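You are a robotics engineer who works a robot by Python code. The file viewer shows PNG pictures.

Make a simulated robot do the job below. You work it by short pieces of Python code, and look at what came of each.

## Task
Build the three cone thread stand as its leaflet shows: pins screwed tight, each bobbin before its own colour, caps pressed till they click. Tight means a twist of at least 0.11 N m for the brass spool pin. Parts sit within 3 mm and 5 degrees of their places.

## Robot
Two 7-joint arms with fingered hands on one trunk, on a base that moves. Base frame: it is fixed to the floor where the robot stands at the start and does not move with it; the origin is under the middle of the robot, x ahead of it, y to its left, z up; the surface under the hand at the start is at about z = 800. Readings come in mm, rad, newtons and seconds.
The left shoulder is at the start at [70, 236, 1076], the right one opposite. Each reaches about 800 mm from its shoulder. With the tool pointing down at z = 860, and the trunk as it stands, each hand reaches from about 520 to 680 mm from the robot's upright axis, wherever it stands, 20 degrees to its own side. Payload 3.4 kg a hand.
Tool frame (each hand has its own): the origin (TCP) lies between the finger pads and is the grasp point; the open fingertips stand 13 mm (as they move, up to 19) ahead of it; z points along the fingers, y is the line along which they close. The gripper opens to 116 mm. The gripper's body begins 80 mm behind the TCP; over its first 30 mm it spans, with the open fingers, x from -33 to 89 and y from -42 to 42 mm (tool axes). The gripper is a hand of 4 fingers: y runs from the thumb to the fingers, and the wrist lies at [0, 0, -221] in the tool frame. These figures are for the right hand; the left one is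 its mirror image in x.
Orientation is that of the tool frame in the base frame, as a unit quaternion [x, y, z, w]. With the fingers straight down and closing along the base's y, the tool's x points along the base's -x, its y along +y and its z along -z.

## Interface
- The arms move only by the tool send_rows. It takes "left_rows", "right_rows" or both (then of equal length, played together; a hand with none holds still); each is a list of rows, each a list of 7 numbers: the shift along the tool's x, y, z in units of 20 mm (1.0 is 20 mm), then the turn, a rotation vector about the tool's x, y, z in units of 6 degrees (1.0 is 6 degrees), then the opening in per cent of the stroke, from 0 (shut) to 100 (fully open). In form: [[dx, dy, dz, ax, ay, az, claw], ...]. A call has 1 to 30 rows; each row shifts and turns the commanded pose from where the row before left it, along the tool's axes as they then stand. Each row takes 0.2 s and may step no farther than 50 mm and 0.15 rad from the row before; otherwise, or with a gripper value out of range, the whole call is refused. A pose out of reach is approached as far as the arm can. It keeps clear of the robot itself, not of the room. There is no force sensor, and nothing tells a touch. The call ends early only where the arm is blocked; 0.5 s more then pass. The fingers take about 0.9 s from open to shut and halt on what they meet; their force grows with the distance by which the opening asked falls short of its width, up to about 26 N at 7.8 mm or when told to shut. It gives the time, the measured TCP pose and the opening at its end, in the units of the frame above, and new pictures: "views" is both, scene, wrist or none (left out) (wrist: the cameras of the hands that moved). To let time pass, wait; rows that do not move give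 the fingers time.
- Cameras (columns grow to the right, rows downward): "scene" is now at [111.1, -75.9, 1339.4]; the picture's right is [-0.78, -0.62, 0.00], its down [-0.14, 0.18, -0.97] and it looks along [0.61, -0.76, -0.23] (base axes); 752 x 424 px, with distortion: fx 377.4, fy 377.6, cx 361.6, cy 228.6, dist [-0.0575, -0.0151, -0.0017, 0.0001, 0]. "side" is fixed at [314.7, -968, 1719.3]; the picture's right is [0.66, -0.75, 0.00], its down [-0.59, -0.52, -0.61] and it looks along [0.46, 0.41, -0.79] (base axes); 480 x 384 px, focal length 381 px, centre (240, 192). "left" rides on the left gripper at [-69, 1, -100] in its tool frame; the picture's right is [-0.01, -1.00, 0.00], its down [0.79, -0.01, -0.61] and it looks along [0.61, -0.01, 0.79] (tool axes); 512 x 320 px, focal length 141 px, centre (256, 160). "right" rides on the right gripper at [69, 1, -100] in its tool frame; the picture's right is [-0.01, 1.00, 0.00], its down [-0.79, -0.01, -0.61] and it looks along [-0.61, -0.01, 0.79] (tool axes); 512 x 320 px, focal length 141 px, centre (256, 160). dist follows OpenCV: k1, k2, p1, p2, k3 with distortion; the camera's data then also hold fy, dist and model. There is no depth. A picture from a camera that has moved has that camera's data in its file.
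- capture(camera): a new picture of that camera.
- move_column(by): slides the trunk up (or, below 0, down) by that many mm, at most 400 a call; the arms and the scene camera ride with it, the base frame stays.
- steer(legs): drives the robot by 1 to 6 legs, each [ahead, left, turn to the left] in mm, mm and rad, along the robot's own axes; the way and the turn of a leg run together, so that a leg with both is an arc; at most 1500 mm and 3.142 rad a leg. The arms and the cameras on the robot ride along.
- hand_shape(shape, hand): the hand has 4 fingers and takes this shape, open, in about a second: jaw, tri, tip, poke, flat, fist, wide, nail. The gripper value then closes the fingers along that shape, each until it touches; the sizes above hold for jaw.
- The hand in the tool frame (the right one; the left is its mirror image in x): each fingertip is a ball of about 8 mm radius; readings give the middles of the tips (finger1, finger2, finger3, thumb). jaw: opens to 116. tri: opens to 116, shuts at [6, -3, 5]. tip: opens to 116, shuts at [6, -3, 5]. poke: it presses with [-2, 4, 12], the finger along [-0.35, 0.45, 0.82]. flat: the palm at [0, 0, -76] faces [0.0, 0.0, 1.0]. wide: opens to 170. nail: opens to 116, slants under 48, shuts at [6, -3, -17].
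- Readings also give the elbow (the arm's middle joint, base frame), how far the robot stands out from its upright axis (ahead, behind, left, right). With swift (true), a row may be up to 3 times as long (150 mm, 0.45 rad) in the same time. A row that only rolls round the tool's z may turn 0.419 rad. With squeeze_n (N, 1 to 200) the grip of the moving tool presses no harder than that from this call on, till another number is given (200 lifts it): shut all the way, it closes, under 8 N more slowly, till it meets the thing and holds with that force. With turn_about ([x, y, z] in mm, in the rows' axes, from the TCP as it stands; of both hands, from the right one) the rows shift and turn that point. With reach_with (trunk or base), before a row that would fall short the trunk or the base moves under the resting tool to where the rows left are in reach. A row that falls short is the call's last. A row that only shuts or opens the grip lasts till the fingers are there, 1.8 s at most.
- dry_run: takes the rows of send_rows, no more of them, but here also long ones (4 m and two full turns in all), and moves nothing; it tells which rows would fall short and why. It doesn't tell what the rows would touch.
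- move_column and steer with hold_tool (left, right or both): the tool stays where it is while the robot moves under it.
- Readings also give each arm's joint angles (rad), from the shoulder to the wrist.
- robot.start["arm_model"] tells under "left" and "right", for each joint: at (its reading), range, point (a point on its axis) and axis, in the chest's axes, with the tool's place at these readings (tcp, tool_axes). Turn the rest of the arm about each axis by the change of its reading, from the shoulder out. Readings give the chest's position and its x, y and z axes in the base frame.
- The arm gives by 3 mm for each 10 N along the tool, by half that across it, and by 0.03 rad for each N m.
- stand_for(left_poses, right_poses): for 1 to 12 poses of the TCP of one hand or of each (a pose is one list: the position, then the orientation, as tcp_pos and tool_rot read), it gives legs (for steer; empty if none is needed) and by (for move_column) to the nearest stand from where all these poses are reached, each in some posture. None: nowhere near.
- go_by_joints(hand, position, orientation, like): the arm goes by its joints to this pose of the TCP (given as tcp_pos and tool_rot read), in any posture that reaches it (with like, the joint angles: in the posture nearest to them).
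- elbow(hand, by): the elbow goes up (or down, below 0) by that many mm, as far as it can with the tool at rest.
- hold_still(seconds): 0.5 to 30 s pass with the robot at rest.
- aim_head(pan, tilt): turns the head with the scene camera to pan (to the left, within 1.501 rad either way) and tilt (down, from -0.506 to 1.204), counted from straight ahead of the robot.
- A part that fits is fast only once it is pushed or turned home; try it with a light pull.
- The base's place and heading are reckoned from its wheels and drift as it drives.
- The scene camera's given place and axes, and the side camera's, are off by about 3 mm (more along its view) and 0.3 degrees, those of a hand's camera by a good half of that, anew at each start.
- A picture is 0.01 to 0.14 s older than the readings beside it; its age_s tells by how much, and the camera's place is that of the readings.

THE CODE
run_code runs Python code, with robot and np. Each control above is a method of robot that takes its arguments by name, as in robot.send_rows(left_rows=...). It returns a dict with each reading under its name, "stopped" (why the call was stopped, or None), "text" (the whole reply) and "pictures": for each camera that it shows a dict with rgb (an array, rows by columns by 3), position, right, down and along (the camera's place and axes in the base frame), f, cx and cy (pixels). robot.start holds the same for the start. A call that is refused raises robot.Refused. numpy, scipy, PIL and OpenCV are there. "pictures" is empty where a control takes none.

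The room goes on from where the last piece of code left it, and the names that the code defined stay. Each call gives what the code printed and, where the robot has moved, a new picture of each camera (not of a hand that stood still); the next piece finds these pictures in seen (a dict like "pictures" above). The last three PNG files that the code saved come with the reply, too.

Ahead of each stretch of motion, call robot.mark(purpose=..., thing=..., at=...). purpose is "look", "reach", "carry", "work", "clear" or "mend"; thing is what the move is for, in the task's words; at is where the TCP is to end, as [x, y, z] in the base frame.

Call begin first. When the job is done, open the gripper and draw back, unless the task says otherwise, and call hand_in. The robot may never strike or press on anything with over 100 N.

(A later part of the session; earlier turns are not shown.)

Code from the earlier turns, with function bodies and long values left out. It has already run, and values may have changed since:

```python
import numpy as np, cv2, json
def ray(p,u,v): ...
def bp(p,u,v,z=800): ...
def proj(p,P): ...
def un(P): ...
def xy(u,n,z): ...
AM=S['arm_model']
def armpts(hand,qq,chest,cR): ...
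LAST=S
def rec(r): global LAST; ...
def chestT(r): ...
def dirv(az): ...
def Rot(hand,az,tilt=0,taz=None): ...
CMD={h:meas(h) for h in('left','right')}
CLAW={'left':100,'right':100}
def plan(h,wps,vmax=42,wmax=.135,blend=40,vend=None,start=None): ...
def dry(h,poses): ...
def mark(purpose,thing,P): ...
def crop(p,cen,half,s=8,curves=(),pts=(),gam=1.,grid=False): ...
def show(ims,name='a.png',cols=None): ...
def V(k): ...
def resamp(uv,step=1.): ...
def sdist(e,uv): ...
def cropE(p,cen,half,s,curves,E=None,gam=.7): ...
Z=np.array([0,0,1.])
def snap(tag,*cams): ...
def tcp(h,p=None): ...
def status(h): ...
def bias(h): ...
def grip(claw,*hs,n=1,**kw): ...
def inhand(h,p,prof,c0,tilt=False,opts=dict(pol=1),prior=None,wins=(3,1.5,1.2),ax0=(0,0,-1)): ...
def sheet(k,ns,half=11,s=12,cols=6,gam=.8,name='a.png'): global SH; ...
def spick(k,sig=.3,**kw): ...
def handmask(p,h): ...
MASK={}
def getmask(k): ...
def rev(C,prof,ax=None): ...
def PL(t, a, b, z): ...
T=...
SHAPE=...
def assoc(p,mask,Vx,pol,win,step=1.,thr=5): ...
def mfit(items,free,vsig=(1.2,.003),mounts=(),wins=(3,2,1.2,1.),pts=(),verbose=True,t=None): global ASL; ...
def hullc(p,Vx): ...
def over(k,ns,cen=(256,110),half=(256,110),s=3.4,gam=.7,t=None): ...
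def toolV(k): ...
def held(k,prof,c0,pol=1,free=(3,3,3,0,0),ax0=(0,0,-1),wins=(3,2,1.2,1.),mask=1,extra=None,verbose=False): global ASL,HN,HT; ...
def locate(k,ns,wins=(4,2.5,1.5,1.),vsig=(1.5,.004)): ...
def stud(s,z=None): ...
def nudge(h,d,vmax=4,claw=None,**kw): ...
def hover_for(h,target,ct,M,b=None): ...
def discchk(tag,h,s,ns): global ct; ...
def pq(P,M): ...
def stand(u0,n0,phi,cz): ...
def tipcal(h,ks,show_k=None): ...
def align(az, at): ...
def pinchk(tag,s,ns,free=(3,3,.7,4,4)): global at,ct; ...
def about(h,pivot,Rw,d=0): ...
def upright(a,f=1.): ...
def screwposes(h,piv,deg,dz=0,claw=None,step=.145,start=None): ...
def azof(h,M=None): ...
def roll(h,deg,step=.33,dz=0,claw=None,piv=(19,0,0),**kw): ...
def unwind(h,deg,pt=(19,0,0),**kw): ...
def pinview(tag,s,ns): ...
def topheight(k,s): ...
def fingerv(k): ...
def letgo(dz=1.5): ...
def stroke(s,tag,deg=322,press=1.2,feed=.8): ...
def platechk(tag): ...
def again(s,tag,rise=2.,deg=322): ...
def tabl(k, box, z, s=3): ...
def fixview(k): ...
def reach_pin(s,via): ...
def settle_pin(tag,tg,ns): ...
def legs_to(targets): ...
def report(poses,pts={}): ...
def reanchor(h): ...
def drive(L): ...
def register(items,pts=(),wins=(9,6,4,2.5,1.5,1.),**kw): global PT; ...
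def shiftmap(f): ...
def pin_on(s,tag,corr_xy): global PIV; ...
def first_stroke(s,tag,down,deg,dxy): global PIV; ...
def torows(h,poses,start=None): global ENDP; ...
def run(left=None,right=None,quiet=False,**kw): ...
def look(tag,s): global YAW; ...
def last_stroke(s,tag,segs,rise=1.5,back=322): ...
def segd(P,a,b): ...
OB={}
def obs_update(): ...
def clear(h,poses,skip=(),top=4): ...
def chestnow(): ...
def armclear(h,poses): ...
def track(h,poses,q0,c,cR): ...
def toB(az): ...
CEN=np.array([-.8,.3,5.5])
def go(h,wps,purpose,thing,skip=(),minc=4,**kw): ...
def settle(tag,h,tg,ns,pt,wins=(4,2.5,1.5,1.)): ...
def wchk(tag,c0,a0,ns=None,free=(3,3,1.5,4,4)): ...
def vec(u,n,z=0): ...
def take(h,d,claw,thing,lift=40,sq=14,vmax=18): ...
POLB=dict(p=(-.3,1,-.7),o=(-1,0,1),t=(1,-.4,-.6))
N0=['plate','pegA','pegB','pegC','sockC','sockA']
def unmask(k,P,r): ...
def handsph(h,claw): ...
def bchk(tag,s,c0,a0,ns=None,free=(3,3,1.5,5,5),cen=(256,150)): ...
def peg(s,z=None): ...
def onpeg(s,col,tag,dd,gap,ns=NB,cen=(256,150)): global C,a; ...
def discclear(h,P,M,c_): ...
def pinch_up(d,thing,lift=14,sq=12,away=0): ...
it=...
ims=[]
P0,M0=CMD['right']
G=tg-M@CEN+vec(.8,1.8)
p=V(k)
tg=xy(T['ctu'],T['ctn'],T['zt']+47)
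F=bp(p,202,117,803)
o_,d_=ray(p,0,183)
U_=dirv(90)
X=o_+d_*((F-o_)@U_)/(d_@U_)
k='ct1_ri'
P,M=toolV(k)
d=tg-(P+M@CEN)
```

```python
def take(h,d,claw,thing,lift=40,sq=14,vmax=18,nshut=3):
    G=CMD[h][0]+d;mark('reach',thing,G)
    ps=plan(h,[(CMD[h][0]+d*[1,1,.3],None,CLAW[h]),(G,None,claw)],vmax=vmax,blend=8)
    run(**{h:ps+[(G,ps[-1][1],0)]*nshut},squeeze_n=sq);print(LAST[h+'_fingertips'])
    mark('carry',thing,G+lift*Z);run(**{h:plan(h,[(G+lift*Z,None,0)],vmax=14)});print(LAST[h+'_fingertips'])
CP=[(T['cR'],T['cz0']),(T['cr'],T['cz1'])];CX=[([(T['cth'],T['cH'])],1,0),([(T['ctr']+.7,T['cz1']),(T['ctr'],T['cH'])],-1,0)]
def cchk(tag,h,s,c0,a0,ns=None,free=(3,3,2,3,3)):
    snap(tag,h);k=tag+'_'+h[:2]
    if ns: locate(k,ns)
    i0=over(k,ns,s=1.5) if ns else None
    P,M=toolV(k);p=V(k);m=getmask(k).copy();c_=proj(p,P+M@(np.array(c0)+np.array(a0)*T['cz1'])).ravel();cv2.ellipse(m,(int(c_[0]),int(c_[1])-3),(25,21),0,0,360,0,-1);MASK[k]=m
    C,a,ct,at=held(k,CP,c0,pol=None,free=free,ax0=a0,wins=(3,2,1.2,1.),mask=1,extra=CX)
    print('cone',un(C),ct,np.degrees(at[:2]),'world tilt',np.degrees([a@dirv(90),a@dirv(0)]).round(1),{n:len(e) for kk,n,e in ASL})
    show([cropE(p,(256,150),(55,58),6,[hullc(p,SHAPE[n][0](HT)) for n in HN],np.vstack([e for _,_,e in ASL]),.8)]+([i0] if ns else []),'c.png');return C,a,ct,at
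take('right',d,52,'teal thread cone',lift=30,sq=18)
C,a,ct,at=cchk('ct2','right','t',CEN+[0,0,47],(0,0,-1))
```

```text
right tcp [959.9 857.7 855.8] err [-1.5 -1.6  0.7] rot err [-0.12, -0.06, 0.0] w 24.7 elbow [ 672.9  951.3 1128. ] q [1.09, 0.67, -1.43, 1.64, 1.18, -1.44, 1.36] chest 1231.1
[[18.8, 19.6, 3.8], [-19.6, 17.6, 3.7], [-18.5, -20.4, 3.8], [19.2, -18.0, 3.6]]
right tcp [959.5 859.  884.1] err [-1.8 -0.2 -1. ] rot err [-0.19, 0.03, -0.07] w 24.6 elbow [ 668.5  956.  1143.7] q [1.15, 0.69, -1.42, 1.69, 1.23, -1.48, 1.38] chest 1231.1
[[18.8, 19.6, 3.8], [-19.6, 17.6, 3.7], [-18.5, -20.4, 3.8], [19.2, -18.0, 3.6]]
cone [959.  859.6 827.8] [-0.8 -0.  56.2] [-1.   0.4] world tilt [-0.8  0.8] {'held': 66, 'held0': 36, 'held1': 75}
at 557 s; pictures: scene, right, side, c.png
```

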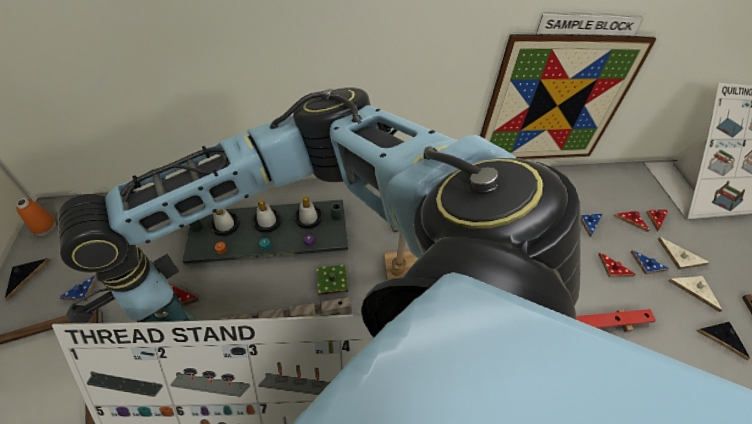

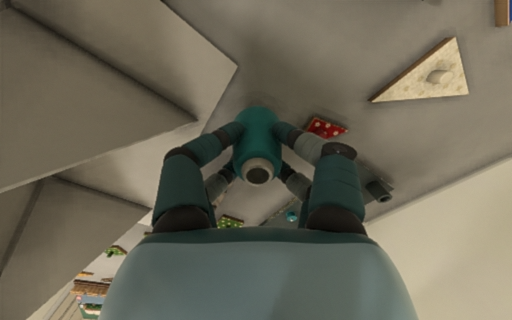

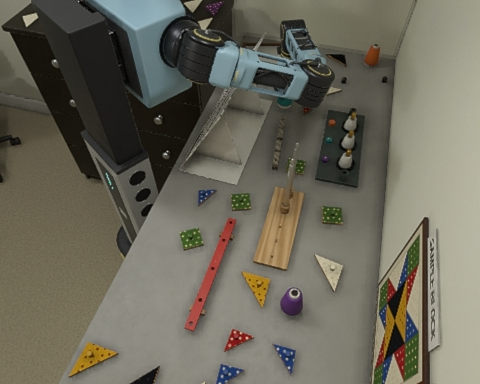

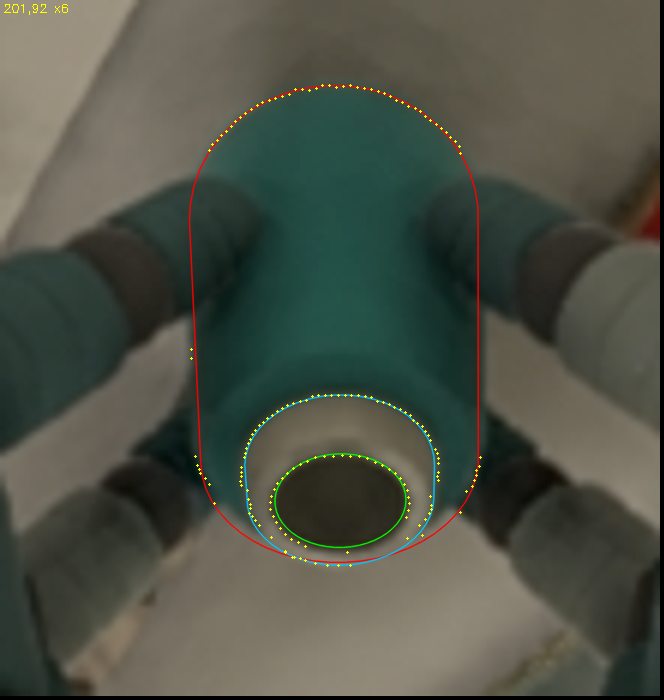

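```python
OB.pop('teal');ct=np.array([-.6,0,55.]);at=np.array([-.008,.003,-1.])
M=align(160,at);G=stud('B',T['tB']-4)-M@ct+vec(.8,1.8);P0=CMD['right'][0]
go('right',[(P0+vec(-15,25,60),None,0),(G+vec(20,-40,32),M,0),(G+26*Z,M,0),(G,None,0)],'carry','teal thread cone',blend=22,vmax=32)
NK=['plate','sockC','sockA','holdA','holdC']
C,a,ct2,at2=cchk('ct3','right','t',ct,at,NK,free=(2,2,1,2,2));print('to go',un(stud('B',17)-C),LAST['right_fingertips'])
```

```text
13 rows
 clear [('pinB', (41.2, 12, [19.0, -8.0, 5.0])), ('leaf', (54.3, 0, [0.0, 0.0, -192.0])), ('strut', (55.7, 0, [19.0, -47.0, -48.0])), ('wB', (56.1, 12, [19.0, -8.0, 5.0]))]
 arm [('leaf', (56, 0, 15)), ('rod1', (93, 0, 7)), ('strut', (109, 0, 15))] max ik err 0.0 end q [1.2, 1.18, -1.34, 1.45, 1.44, -1.44, 0.06] elbow [ 553.5  983.9 1190.9]
every row is in reach
right tcp [ 831.7 1099.6  926.2] err [-1.1 -0.2 -0.5] rot err [0.05, -0.19, 0.25] w 24.6 elbow [ 546.1  986.3 1190.6] q [1.19, 1.18, -1.32, 1.48, 1.43, -1.45, 0.08] chest 1229.3
 locate ct3_ri [ 0.7 -1.4  0.6] [0.03, 0.05, 0.14] {'plate': 137, 'sockC': 45, 'holdA': 24, 'holdC': 80}
cone [ 832.6 1099.1  871.1] [-0.2  0.4 55.6] [-0.9 -0. ] world tilt [-0.2  0.3] {'held': 77, 'held0': 33, 'held1': 68}
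to go [ -0.8   0.  -52.8] [[18.7, 18.8, 4.1], [-19.6, 17.6, 3.7], [-19.6, -19.6, 3.7], [19.1, -18.5, 3.2]]
at 561 s; pictures: scene, right, side, c.png
```

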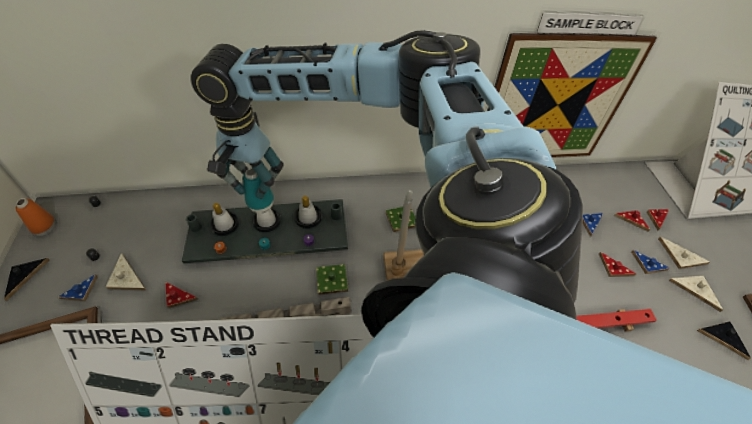

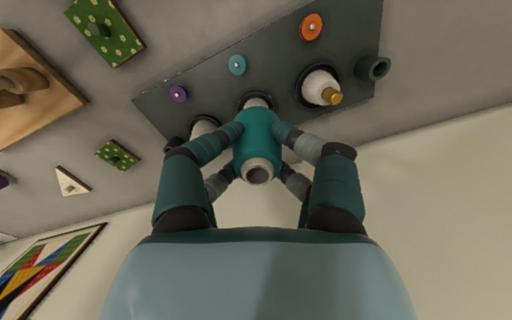

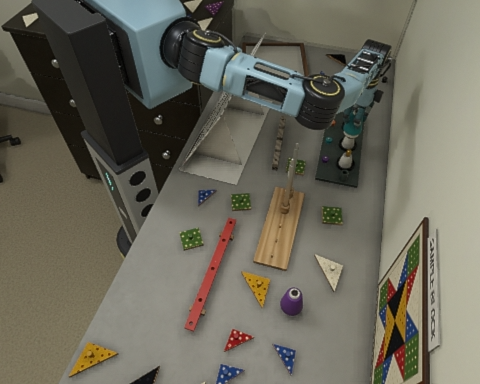

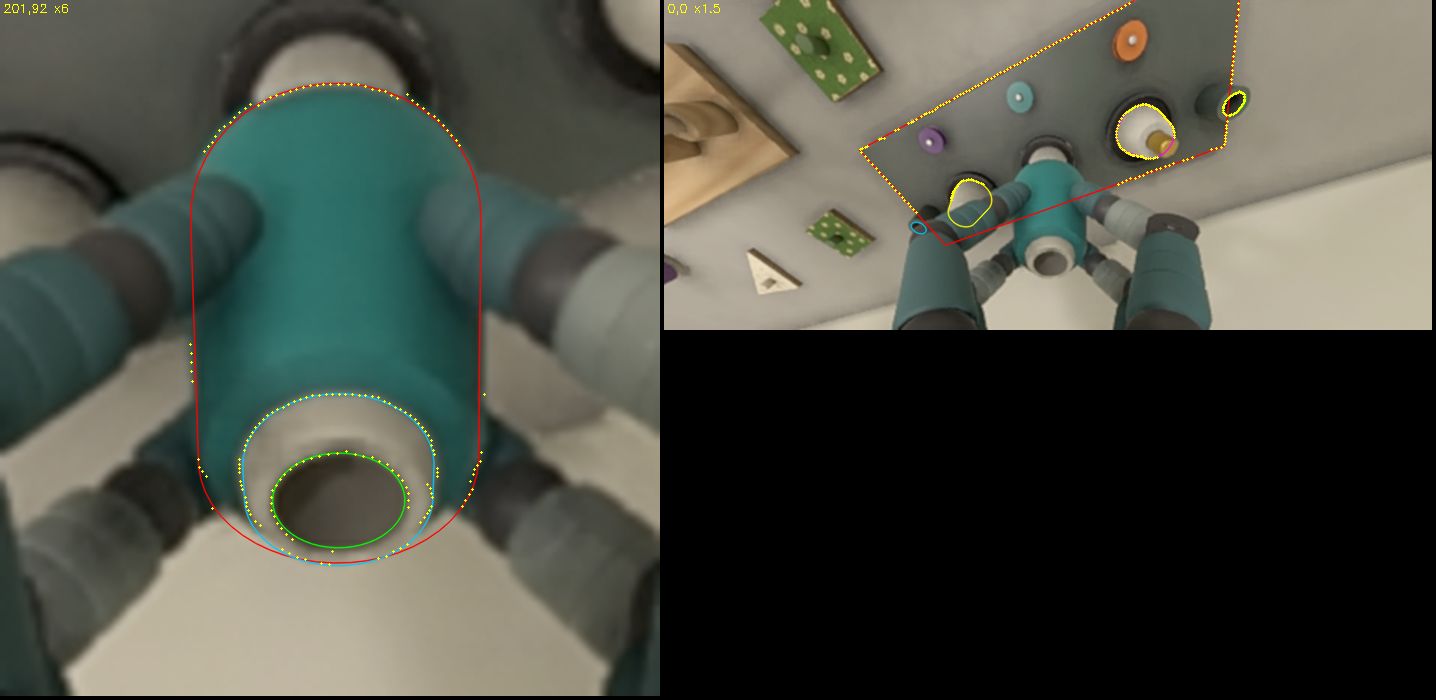

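```python
def seat(h,s,col,tag,dd,down,ns,last=0):
    P0=CMD[h][0];run(**{h:plan(h,[(P0+dd-4*Z,None,0),(P0+dd-down*Z,None,0)],vmax=11,blend=2)},quiet=True)
    C,a,c2,a2=cchk(tag,h,col,ct,at,ns,free=(2,2,2,2,2));print('to go',un(stud(s,17)-C),'tool z - cmd',round(toolV(tag+'_'+h[:2])[0][2]-CMD[h][0][2],1),'reading',round(tcp(h)[0][2]-CMD[h][0][2],1));return C
mark('carry','teal thread cone',CMD['right'][0]-53*Z)
C=seat('right','B','t','ct4',vec(-.6,0),47,NK)
```

```text
locate ct4_ri [ 0.3 -1.   0.9] [-0.16, 0.04, 0.25] {'plate': 157, 'sockC': 44, 'holdC': 118}
cone [ 830.6 1097.8  823.2] [-0.   0.1 56.3] [-1.4  0.1] world tilt [-0.3  0.7] {'held': 76, 'held0': 31, 'held1': 81}
to go [ 1.3  1.3 -4.9] tool z - cmd -0.2 reading -1.3
at 563 s; pictures: scene, right, side, c.png
```

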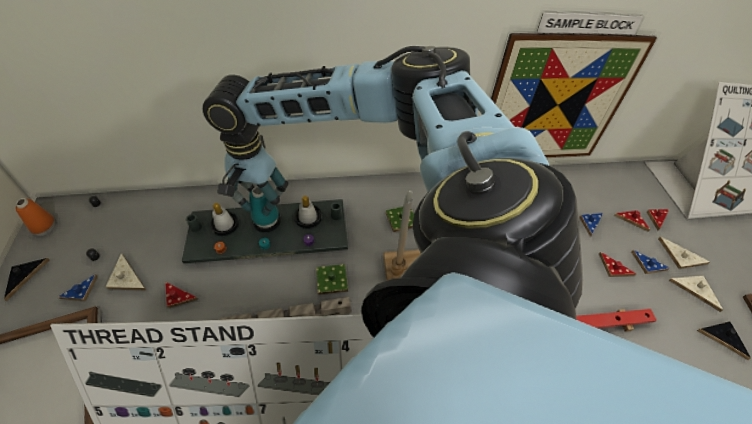

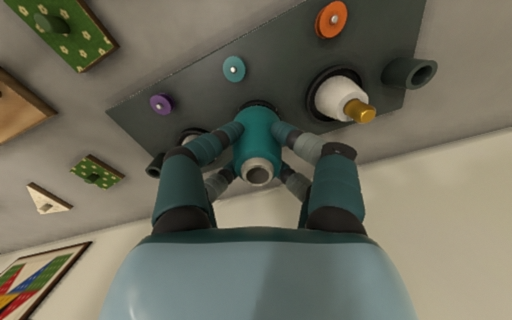

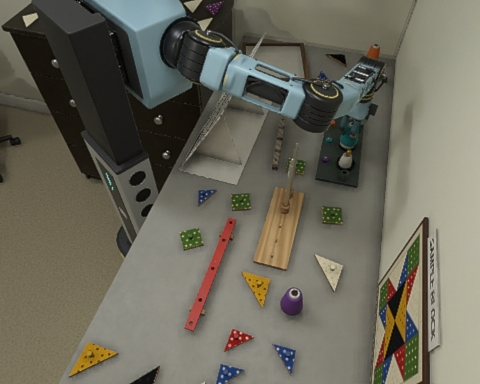

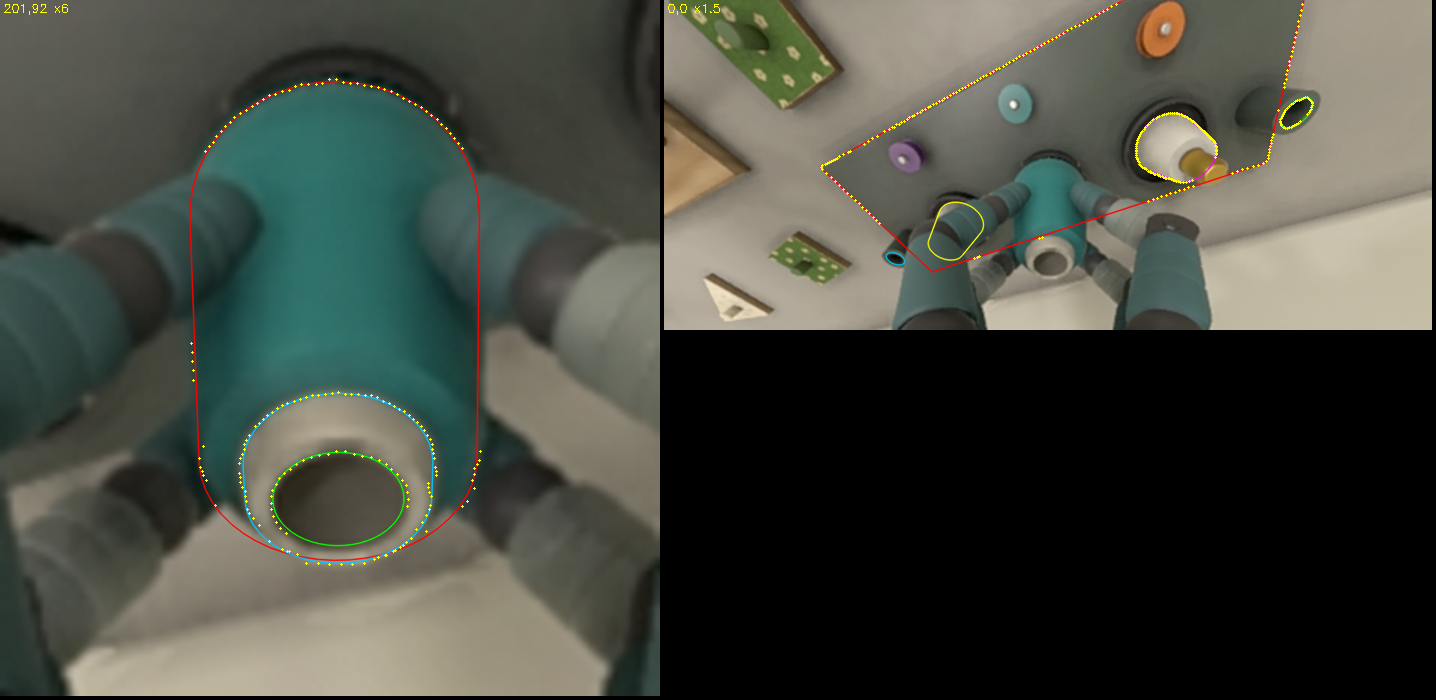

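```python
nudge('right',vec(1.1,1.1,-6.5),vmax=3)
C,a,c2,a2=cchk('ct5','right','t',ct,at,NK,free=(2,2,2,2,2));print('to go',un(stud('B',17)-C),'tool z - cmd',round(toolV('ct5_ri')[0][2]-CMD['right'][0][2],1))
M=Rot('right',150);Gp=xy(T['cpu'],T['cpn'],T['zt']+47)-M@CEN;P0=CMD['right'][0]
ps=plan('right',[(P0+75*Z,None,50),(xy(450,1075,945),M,58),(Gp+55*Z,M,58),(Gp,M,58)]);print(dry('right',ps));armclear('right',ps)
```

```text
right tcp [ 832.  1100.4  872.9] err [-1.3 -0.4 -0.1] rot err [-0.01, -0.18, 0.32] w 24.5 elbow [ 558.4  984.8 1173.9] q [1.1, 1.13, -1.34, 1.4, 1.4, -1.33, 0.06] chest 1229.3
 locate ct5_ri [ 0.2 -1.9  0.6] [-0.05, 0.07, 0.18] {'plate': 153, 'sockC': 45, 'holdC': 121}
cone [ 832.2 1099.2  817.4] [-0.   0.  56.2] [-1.4  0.2] world tilt [-0.2  0.7] {'held': 76, 'held0': 30, 'held1': 82}
to go [-0.4 -0.2  0.9] tool z - cmd 0.6
every row is in reach
right fingertips at the last pose, as now bent (base frame): [[675.0, -815.0, 848.0], [671.0, -852.0, 848.0], [634.0, -849.0, 848.0], [638.0, -811.0, 848.0]]
 arm [('rod1', (87, 0, 9)), ('rod2', (96, 0, 7)), ('leaf', (97, 0, 2))] max ik err 0.0 end q [1.46, 2.43, -2.12, 1.37, 1.81, -0.99, -1.19] elbow [ 309.8  779.5 1235.9]
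at 565 s; pictures: scene, right, side, c.png
```

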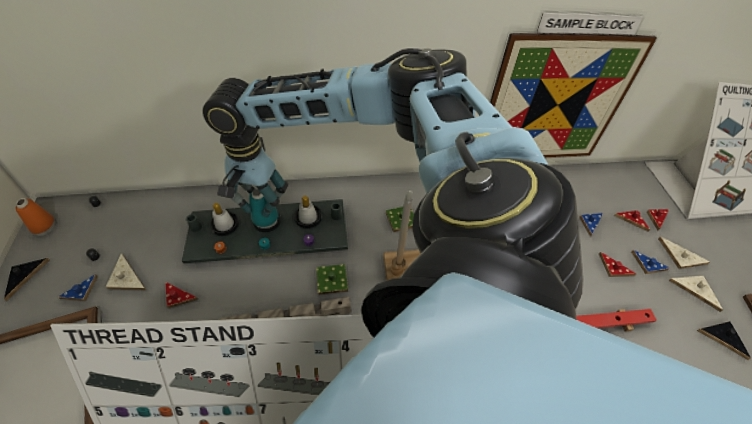

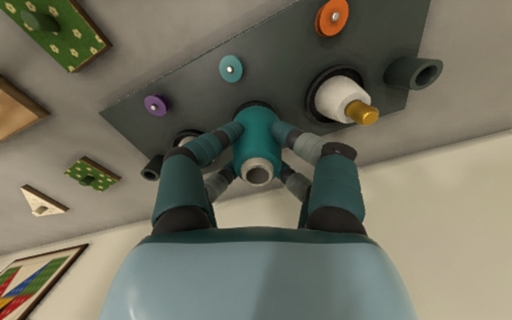

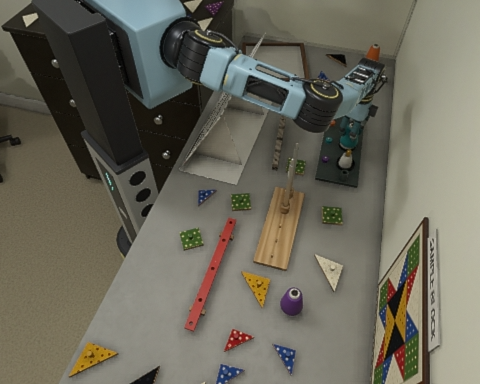

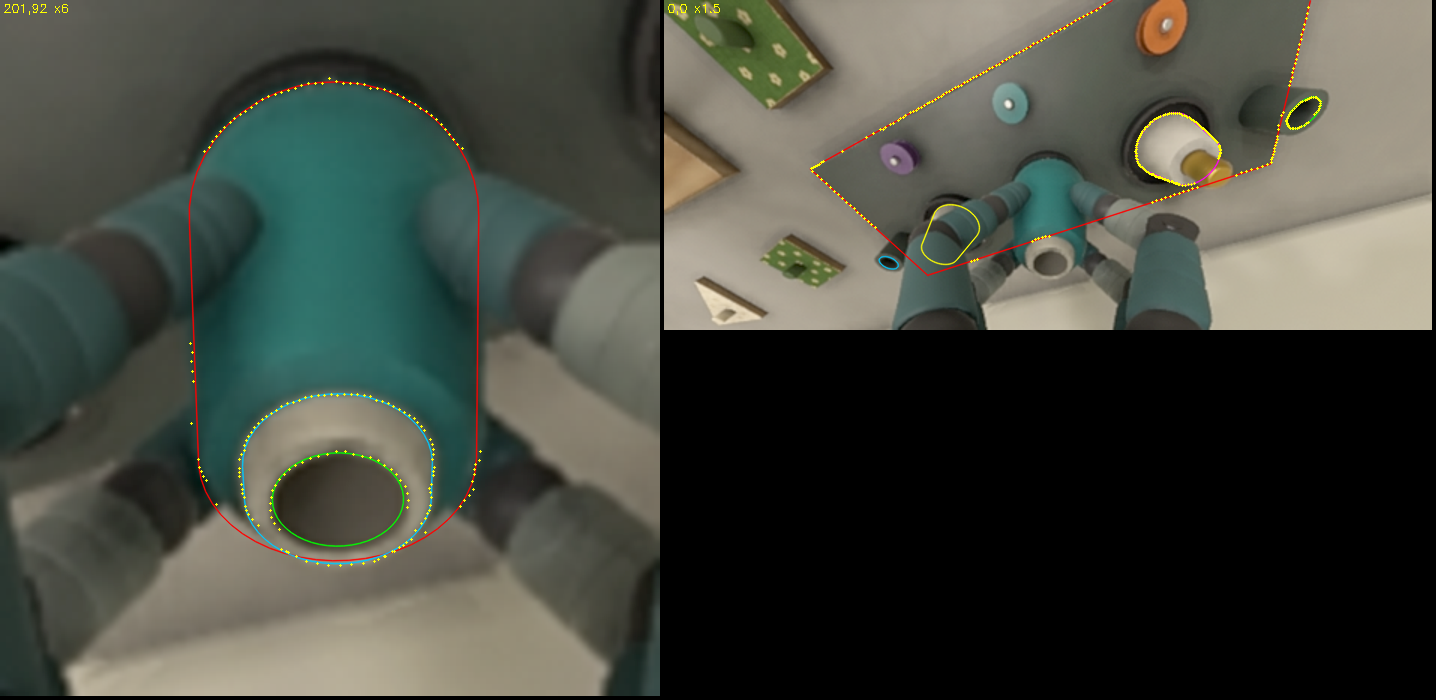

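```python
P0,M0=CMD['right'];mark('clear','teal thread cone',P0+60*Z)
run(right=[(P0-.7*Z,M0,0),(P0-.7*Z,M0,36),(P0+1*Z,M0,46)],quiet=True)
def obcone(s): OB['cone'+s]=(stud(s,40),stud(s,84),21)
obcone('B');OB['purple']=(xy(T['cpu'],T['cpn'],815),xy(T['cpu'],T['cpn'],866),20)
M=Rot('right',125);tg=xy(T['cpu'],T['cpn'],T['zt']+47);G=tg-M@CEN+vec(.8,1.8)
go('right',[(P0+vec(0,0,72),None,48),(xy(500,1085,945),Rot('right',140),56),(G+vec(0,0,75),M,58),(G+50*Z,None,58)],'reach','purple thread cone',blend=30,vmax=42,minc=2)
snap('cp0','right');k='cp0_ri';unmask(k,xy(T['cpu'],T['cpn'],855),29);mfit({k:['cp','cph','cpt']},dict(cpu=3.,cpn=3.),vsig=(.8,.002),wins=(5,3,1.5,1));P,M=toolV(k);p=V(k)
tg=xy(T['cpu'],T['cpn'],T['zt']+47);d=tg-(P+M@CEN);print(M.T@d,un(d))
show([over(k,['cp','cph','cpt'],(256,160),(256,160),s=2.4)],'c.png')
```

```text
19 rows
 clear [('coneB', (8.5, 0, [19.0, -35.0, 5.0])), ('pinB', (26.2, 0, [19.0, -35.0, 5.0])), ('purple', (27.0, 18, [-19.0, -42.0, 5.0])), ('wB', (31.6, 0, [19.0, -35.0, 5.0]))]
 arm [('rod1', (88, 0, 9)), ('rod2', (97, 0, 7)), ('leaf', (98, 0, 2))] max ik err 0.0 end q [1.34, 2.48, -1.97, 1.45, 1.85, -1.07, -0.74] elbow [ 309.6  768.8 1264.9]
every row is in reach
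right tcp [ 245.5 1030.5  903. ] err [-1.7 -1.9 -0.8] rot err [0.1, -0.14, 0.07] w 66.7 elbow [ 311.3  774.1 1276.6] q [1.3, 2.47, -2.0, 1.46, 1.89, -1.02, -0.74] chest 1232.8
med 0.294 n 208 cpu=247.72±0.84 cpn=1031.89±0.83
  verr cp0_ri [-0.1 -0.   0.7] [0.07, -0.05, -0.0]
[ 1.8  2.3 49.8] [  2.7   0.8 -49.8]
at 571 s; pictures: scene, right, side, c.png
```

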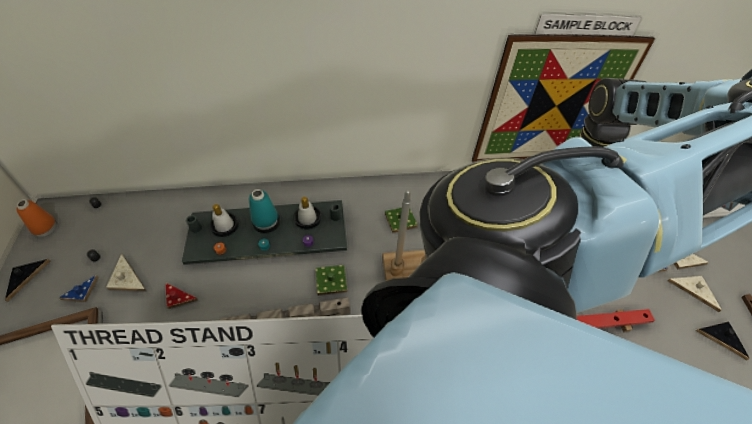

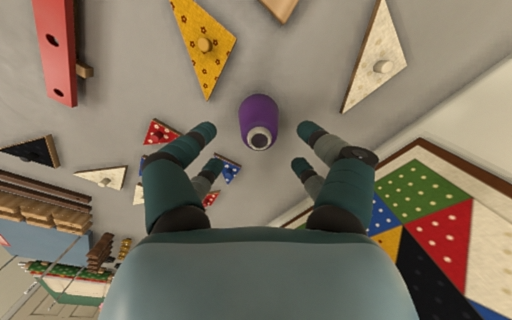

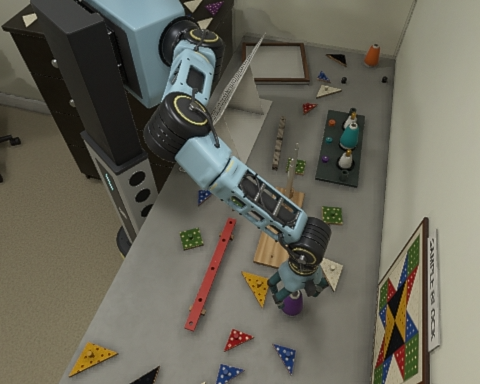

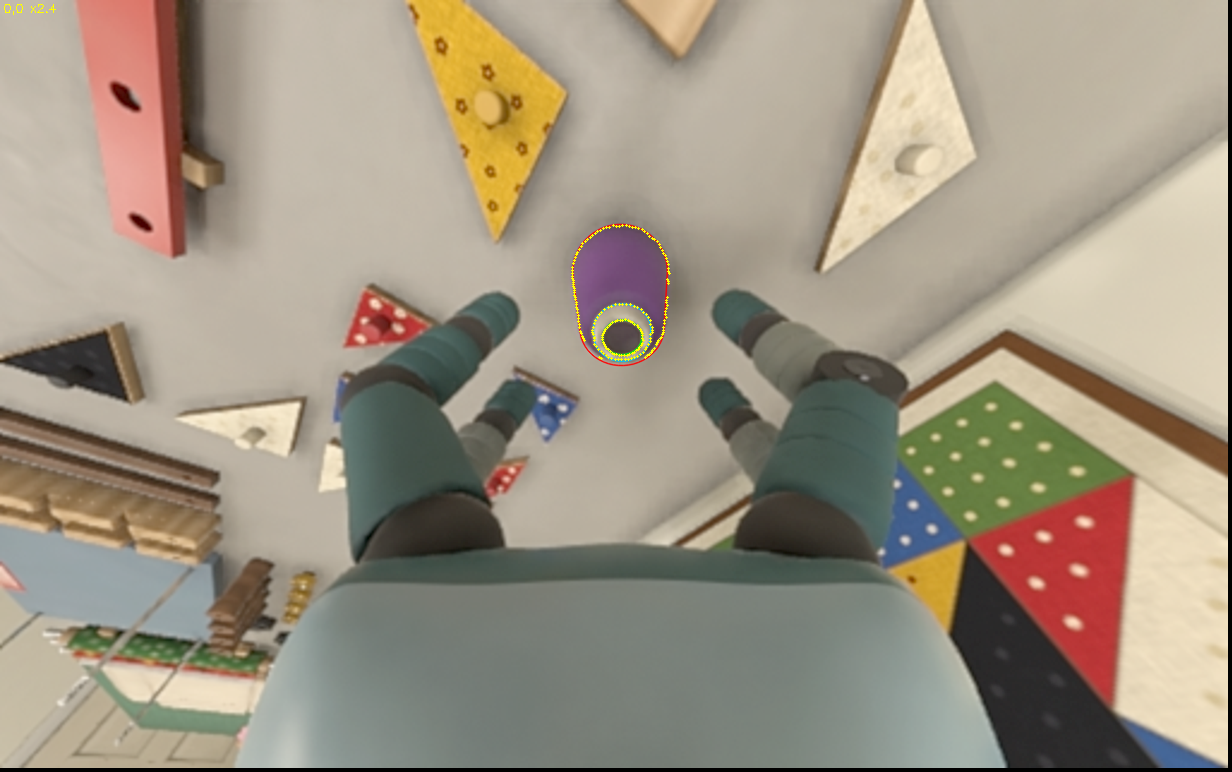

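```python
take('right',d*[.6,.6,1],52,'purple thread cone',lift=30,sq=18)
C,a,ct,at=cchk('cp1','right','p',CEN+[0,0,48.5],(0,0,-1),free=(3,3,1.5,2,2))
OB.pop('purple')
if np.hypot(*ct[:2])<5 and 50<ct[2]<60:
    at=(at+[0,0,-1.])/2;ct=ct-[0,0,.8]
    M=align(120,at);G=stud('A',T['tB']-4)-M@ct+vec(.8,1.8);P0=CMD['right'][0]
    go('right',[(P0+vec(30,20,55),None,0),(xy(480,1090,955),M,0),(G+vec(-40,0,30),M,0),(G+26*Z,M,0),(G,None,0)],'carry','purple thread cone',blend=22,vmax=36)
    NK=['plate','sockC','sockA','holdC']
    C,a,ct2,at2=cchk('cp2','right','p',ct,at,NK,free=(2,2,1,2,2));print('to go',un(stud('A',17)-C),LAST['right_fingertips'])
    P0,M0=CMD['right'];clear('right',[(P0-53*Z,M0,20),(P0-53*Z,M0,46)])
```

```text
right tcp [ 246.8 1032.7  853.2] err [-1.9 -0.2 -0.8] rot err [0.16, -0.06, 0.05] w 24.8 elbow [ 309.3  788.4 1243.6] q [1.38, 2.41, -2.11, 1.4, 1.87, -0.95, -0.74] chest 1223.5
[[19.5, 20.1, 4.1], [-19.4, 20.0, 4.0], [-19.4, -20.0, 4.0], [19.1, -18.3, 3.8]]
right tcp [ 247.2 1031.3  882.4] err [-1.6 -1.8 -1.7] rot err [0.21, -0.21, -0.04] w 24.3 elbow [ 308.5  776.3 1259.8] q [1.31, 2.45, -2.03, 1.46, 1.88, -1.0, -0.74] chest 1223.5
[[19.5, 20.1, 4.1], [-19.4, 20.0, 4.0], [-19.0, -19.3, 4.1], [19.4, -16.9, 4.4]]
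cone [ 246.  1032.7  828.2] [-1.6  0.6 54.2] [-0.2  0.1] world tilt [0.2 0.2] {'held': 80, 'held0': 31, 'held1': 67}
18 rows
 clear [('pinA', (39.6, 17, [-19.0, -8.0, 5.0])), ('coneB', (45.0, 17, [19.0, 8.0, 5.0])), ('wA', (54.5, 17, [-19.0, -8.0, 5.0])), ('rod2', (67.5, 9, [19.0, -47.0, -48.0]))]
 arm [('leaf', (102, 17, 1)), ('rod1', (107, 17, 11)), ('rod2', (110, 17, 9))] max ik err 0.0 end q [1.04, 1.46, -1.23, 1.66, 1.5, -1.39, 0.68] elbow [ 477.7  968.7 1203.2]
every row is in reach
right tcp [ 745.6 1102.1  925.1] err [-0.4  0.5 -0.1] rot err [-0.26, -0.05, -0.1] w 23.9 elbow [ 473.7  971.9 1202.6] q [0.91, 1.47, -1.09, 1.69, 1.48, -1.39, 0.7] chest 1223.4
 locate cp2_ri [ 0.6 -2.  -0.2] [0.21, -0.03, 0.04] {'plate': 91}
cone [ 746.3 1101.6  871.4] [-1.1  1.2 53.2] [-0.1 -0.6] world tilt [-0.6 -0.6] {'held': 90, 'held0': 48, 'held1': 61}
to go [ -2.1  -0.4 -53.1] [[18.9, 19.5, 4.3], [-19.4, 20.0, 4.0], [-18.8, -19.8, 3.9], [19.2, -18.1, 3.6]]
 clear [('wA', (10.3, 0, [-19.0, -20.0, 5.0])), ('pinA', (10.9, 0, [-19.0, -20.0, 5.0])), ('coneB', (25.9, 1, [19.0, 45.0, -22.0])), ('sockA', (28.1, 1, [-19.0, -35.0, 5.0]))]
at 580 s; pictures: scene, right, side, c.png
```

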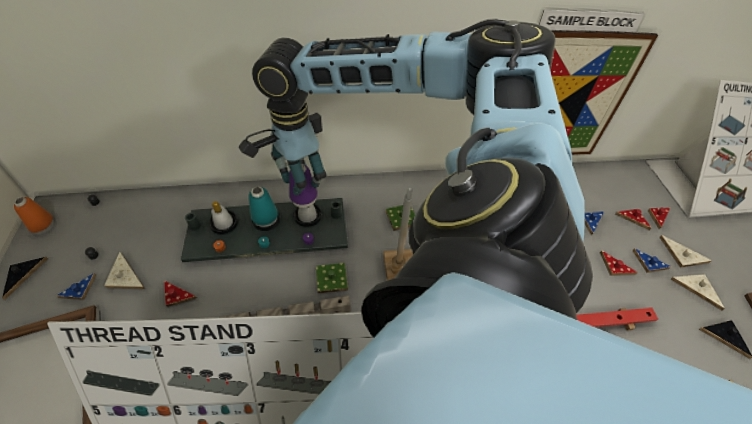

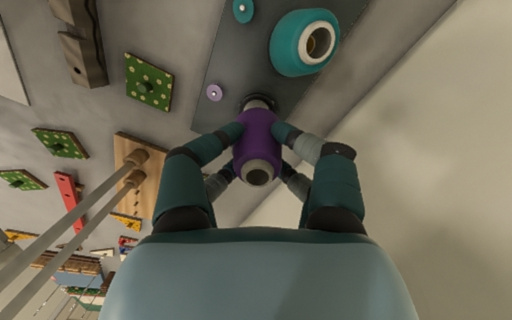

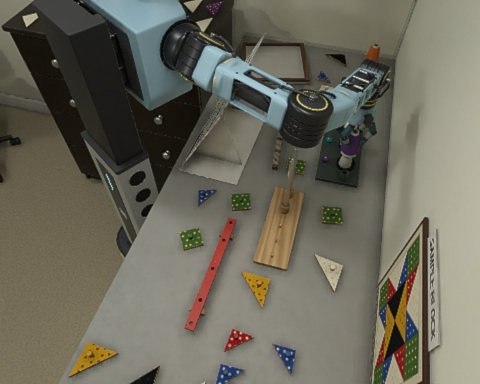

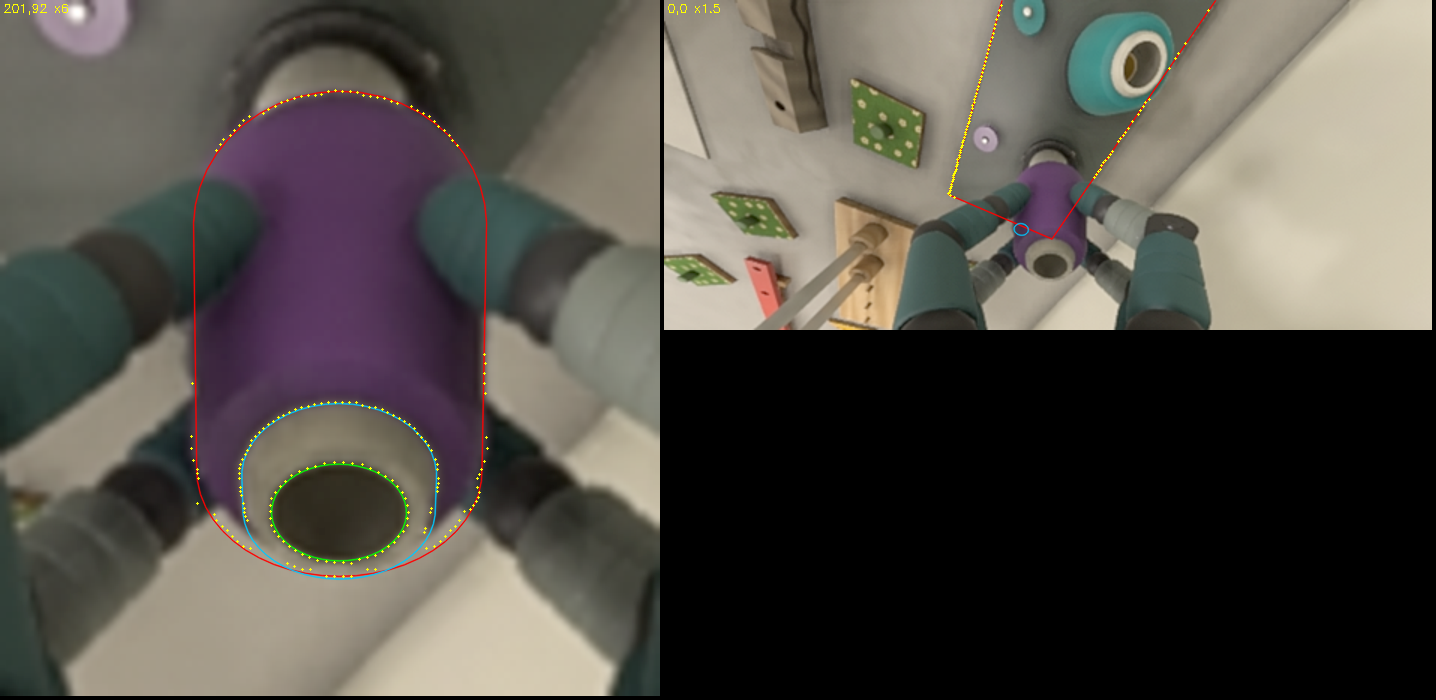

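```python
ct=ct2;at=at2
mark('carry','purple thread cone',CMD['right'][0]-54*Z)
NK=['plate','sockA','bobA','bobB','pegA','pegB']
T['bzB']=T['pH']+.5;T['buB']=0.;T['bnB']=0.
C=seat('right','A','p','cp3',vec(-1.3,.2),46,['plate','pegA','pegB'])
tg_=un(stud('A',17)-C)
if np.hypot(*tg_[:2])<3 and -10<tg_[2]<-3:
    nudge('right',vec(tg_[0]*.85,tg_[1]*.85,tg_[2]-1.3),vmax=3)
    C,a,c2,a2=cchk('cp4','right','p',ct,at,['plate','pegA','pegB'],free=(2,2,2,2,2));print('to go',un(stud('A',17)-C),'tool z - cmd',round(toolV('cp4_ri')[0][2]-CMD['right'][0][2],1))
```

```text
locate cp3_ri [ 0.3 -1.8  0.6] [0.13, -0.01, 0.2] {'plate': 93, 'pegA': 12}
cone [ 743.7 1101.4  826.6] [-0.7  1.1 53.8] [-0.8 -0.5] world tilt [-1.  -0.3] {'held': 82, 'held0': 48, 'held1': 66}
to go [ 0.4 -0.2 -8.3] tool z - cmd 1.3 reading 0.8
right tcp [ 742.2 1100.4  871. ] err [-2.8 -1.1  1.5] rot err [-0.31, -0.19, -0.13] w 24.7 elbow [ 479.6  972.1 1190.9] q [0.9, 1.42, -1.23, 1.62, 1.44, -1.25, 0.7] chest 1225.8
 locate cp4_ri [ 1.6 -0.9  1.6] [0.09, -0.12, 0.03] {'plate': 96, 'pegA': 12}
cone [ 743.8 1100.6  819.3] [-0.7  0.4 53.2] [-0.7  0.4] world tilt [-0.5  0.3] {'held': 90, 'held0': 48, 'held1': 63}
to go [ 0.3  0.6 -0.9] tool z - cmd 3.0
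at 585 s; pictures: scene, right, side, c.png
```

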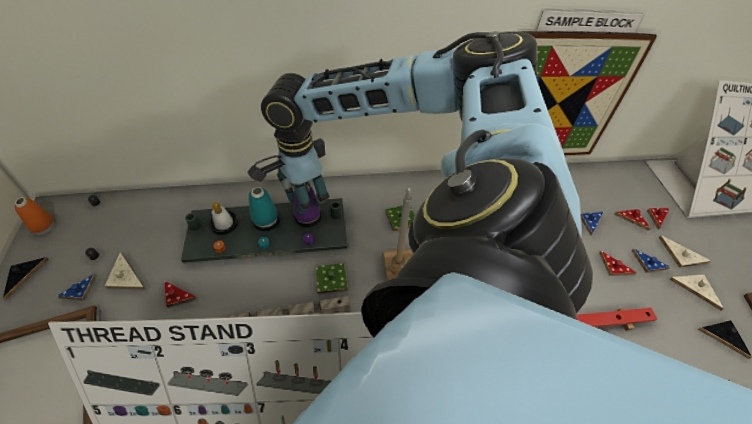

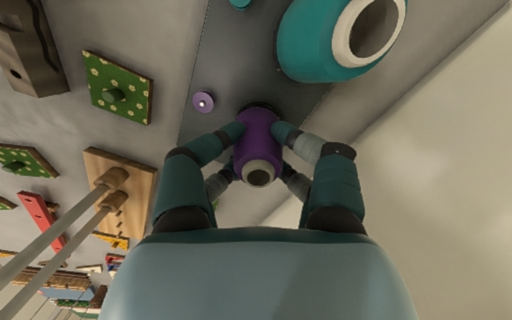

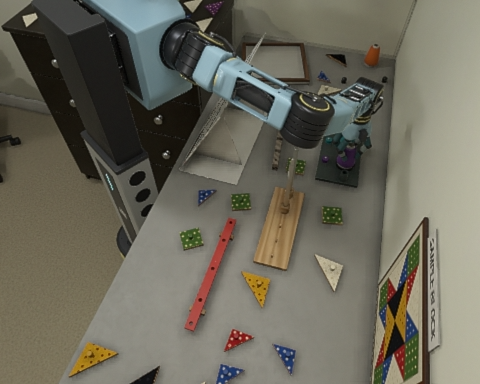

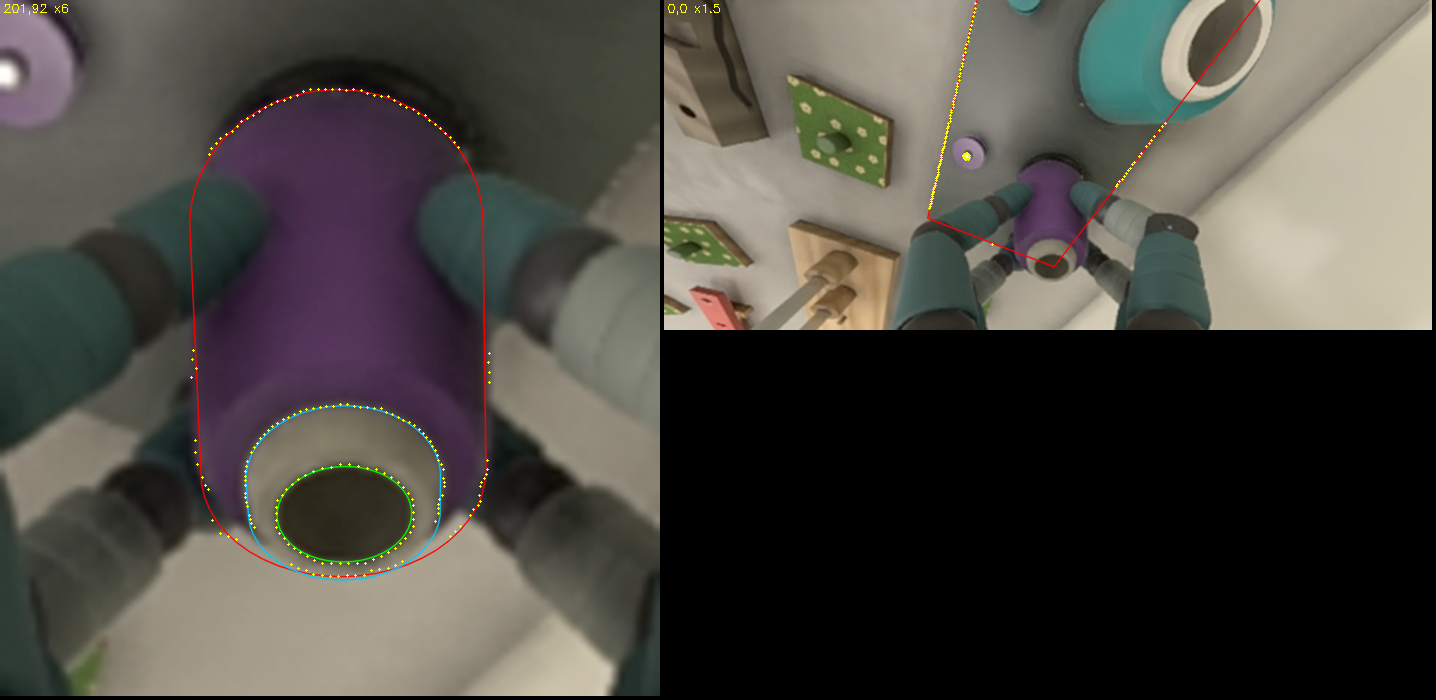

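```python
print(np.round(AM['right']['range'],2).tolist())
P0,M0=CMD['right'];Pp=xy(800,985,1080)
ps=plan('right',[(P0+70*Z,None,46),(Pp,Rot('right',200),30)],blend=40);print(dry('right',ps).split('\n')[0]);armclear('right',ps)
L,poses=legs_to([(662,562,10),(708,589,0)]);print(np.round(L,2))
c_,cR=chestT(LAST);qe=track('right',ps,LAST['right_joint angles'],c_,cR)[-1][0]
report(poses,dict(R=Pp,Re=armpts('right',qe,c_,cR)[1],L=CMD['left'][0],Le=np.array(LAST['left_elbow'])))
c_,cR=stand(708,589,0,1226);print('shoulders',un(armpts('left',np.array(LAST['left_joint angles']),c_,cR)[0]),un(armpts('right',qe,c_,cR)[0]))
PINFL=np.array([19.9,.8,6.]);PINL=np.array([-18.1,.8,6.])
for nm,tg,az,tl,pt in[('orange',xy(1338.5,1136.6,861),220,15,PINFL),('cap1',xy(1186,1044,811),200,0,PINFL),('cap2 far',xy(1234,1195,815),200,9,PINFL),('cap2 near',xy(1234,1195,811),185,45,PINL),('rod1',xy(575,956,1000),130,0,PINL),('sockC',xy(980,1095,1000),130,0,PINL),('capA',xy(684,1102,1040),150,0,PINL)]:
    M=Rot('left',az,tl);G=tg-M@pt;W=G-221*M[:,2];print(nm,'shoulder-wrist',round(np.linalg.norm(W-armpts('left',np.array(LAST['left_joint angles']),c_,cR)[0])))
```

```text
[[-1.15, 2.97], [-0.4, 2.57], [-2.57, 2.57], [0.03, 2.51], [-2.86, 2.86], [-2.01, 2.01], [-3.0, 3.0]]
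every row is in reach
 arm [('rod1', (88, 0, 11)), ('rod2', (96, 0, 10)), ('leaf', (101, 0, 2))] max ik err 0.0 end q [1.25, 1.35, -0.98, 2.0, 1.62, -1.85, -0.27] elbow [ 507.7  978.7 1215.4]
[[ 86.  -30.8  -0.8]
 [ 30.9  43.5  -0.2]]
[640.  476.1] 58 dresser 39 column n 531 base n 751 {'R': [800.0, 985.0, 1080.0], 'Re': [508.0, 979.0, 1215.0], 'L': [1176.0, 441.0, 1111.0], 'Le': [1051.0, 167.0, 1284.0]}
[646.6 485.4] 52 dresser 30 column n 529 base n 765 {'R': [752.0, 1008.0, 1080.0], 'Re': [462.0, 971.0, 1215.0], 'L': [1183.0, 507.0, 1111.0], 'Le': [1087.0, 221.0, 1284.0]}
[652.2 495.3] 46 dresser 24 column n 528 base n 777 {'R': [703.0, 1026.0, 1080.0], 'Re': [418.0, 959.0, 1215.0], 'L': [1184.0, 573.0, 1111.0], 'Le': [1118.0, 279.0, 1284.0]}
[656.8 505.8] 40 dresser 21 column n 527 base n 787 {'R': [651.0, 1039.0, 1080.0], 'Re': [375.0, 943.0, 1215.0], 'L': [1177.0, 638.0, 1111.0], 'Le': [1143.0, 339.0, 1284.0]}
[660.2 516.7] 34 dresser 23 column n 525 base n 796 {'R': [599.0, 1047.0, 1080.0], 'Re': [334.0, 922.0, 1215.0], 'L': [1164.0, 703.0, 1111.0], 'Le': [1161.0, 402.0, 1284.0]}
[662.4 527.9] 28 dresser 34 column n 525 base n 804 {'R': [546.0, 1048.0, 1080.0], 'Re': [296.0, 897.0, 1215.0], 'L': [1144.0, 766.0, 1111.0], 'Le': [1172.0, 466.0, 1284.0]}
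[663.5 539.3] 22 dresser 50 column n 524 base n 810 {'R': [493.0, 1045.0, 1080.0], 'Re': [261.0, 868.0, 1215.0], 'L': [1117.0, 826.0, 1111.0], 'Le': [1177.0, 531.0, 1284.0]}
[663.3 550.7] 16 dresser 63 column n 523 base n 814 {'R': [441.0, 1036.0, 1080.0], 'Re': [228.0, 835.0, 1215.0], 'L': [1085.0, 884.0, 1111.0], 'Le': [1175.0, 597.0, 1284.0]}
[662. 562.] 10 dresser 72 column n 523 base n 816 {'R': [390.0, 1021.0, 1080.0], 'Re': [199.0, 799.0, 1215.0], 'L': [1046.0, 937.0, 1111.0], 'Le': [1166.0, 661.0, 1284.0]}
[668.  564.9] 9 dresser 66 column n 524 base n 817 {'R': [386.0, 1018.0, 1080.0], 'Re': [200.0, 792.0, 1215.0], 'L': [1044.0, 949.0, 1111.0], 'Le': [1170.0, 675.0, 1284.0]}
[673.9 568. ] 8 dresser 61 column n 525 base n 818 {'R': [382.0, 1015.0, 1080.0], 'Re': [201.0, 785.0, 1215.0], 'L': [1041.0, 960.0, 1111.0], 'Le': [1173.0, 689.0, 1284.0]}
[679.8 571.2] 6 dresser 56 column n 525 base n 818 {'R': [378.0, 1011.0, 1080.0], 'Re': [203.0, 778.0, 1215.0], 'L': [1039.0, 971.0, 1111.0], 'Le': [1176.0, 703.0, 1284.0]}
[685.6 574.5] 5 dresser 50 column n 526 base n 819 {'R': [375.0, 1008.0, 1080.0], 'Re': [204.0, 770.0, 1215.0], 'L': [1036.0, 982.0, 1111.0], 'Le': [1179.0, 717.0, 1284.0]}
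[691.3 577.9] 4 dresser 44 column n 528 base n 820 {'R': [371.0, 1005.0, 1080.0], 'Re': [206.0, 763.0, 1215.0], 'L': [1032.0, 993.0, 1111.0], 'Le': [1182.0, 731.0, 1284.0]}
[697.  581.5] 2 dresser 38 column n 529 base n 822 {'R': [367.0, 1001.0, 1080.0], 'Re': [207.0, 756.0, 1215.0], 'L': [1029.0, 1004.0, 1111.0], 'Le': [1184.0, 746.0, 1284.0]}
[702.5 585.2] 1 dresser 32 column n 530 base n 823 {'R': [364.0, 997.0, 1080.0], 'Re': [209.0, 749.0, 1215.0], 'L': [1025.0, 1015.0, 1111.0], 'Le': [1186.0, 760.0, 1284.0]}
[708. 589.] 0 dresser 25 column n 532 base n 824 {'R': [360.0, 994.0, 1080.0], 'Re': [211.0, 742.0, 1215.0], 'L': [1021.0, 1025.0, 1111.0], 'Le': [1187.0, 774.0, 1284.0]}
shoulders [ 946.4  656.6 1225.7] [ 474.2  656.6 1226.8]
orange shoulder-wrist 562
cap1 shoulder-wrist 475
cap2 far shoulder-wrist 587
cap2 near shoulder-wrist 536
rod1 shoulder-wrist 495
sockC shoulder-wrist 451
capA shoulder-wrist 537
at 585 s; pictures: scene, side
```

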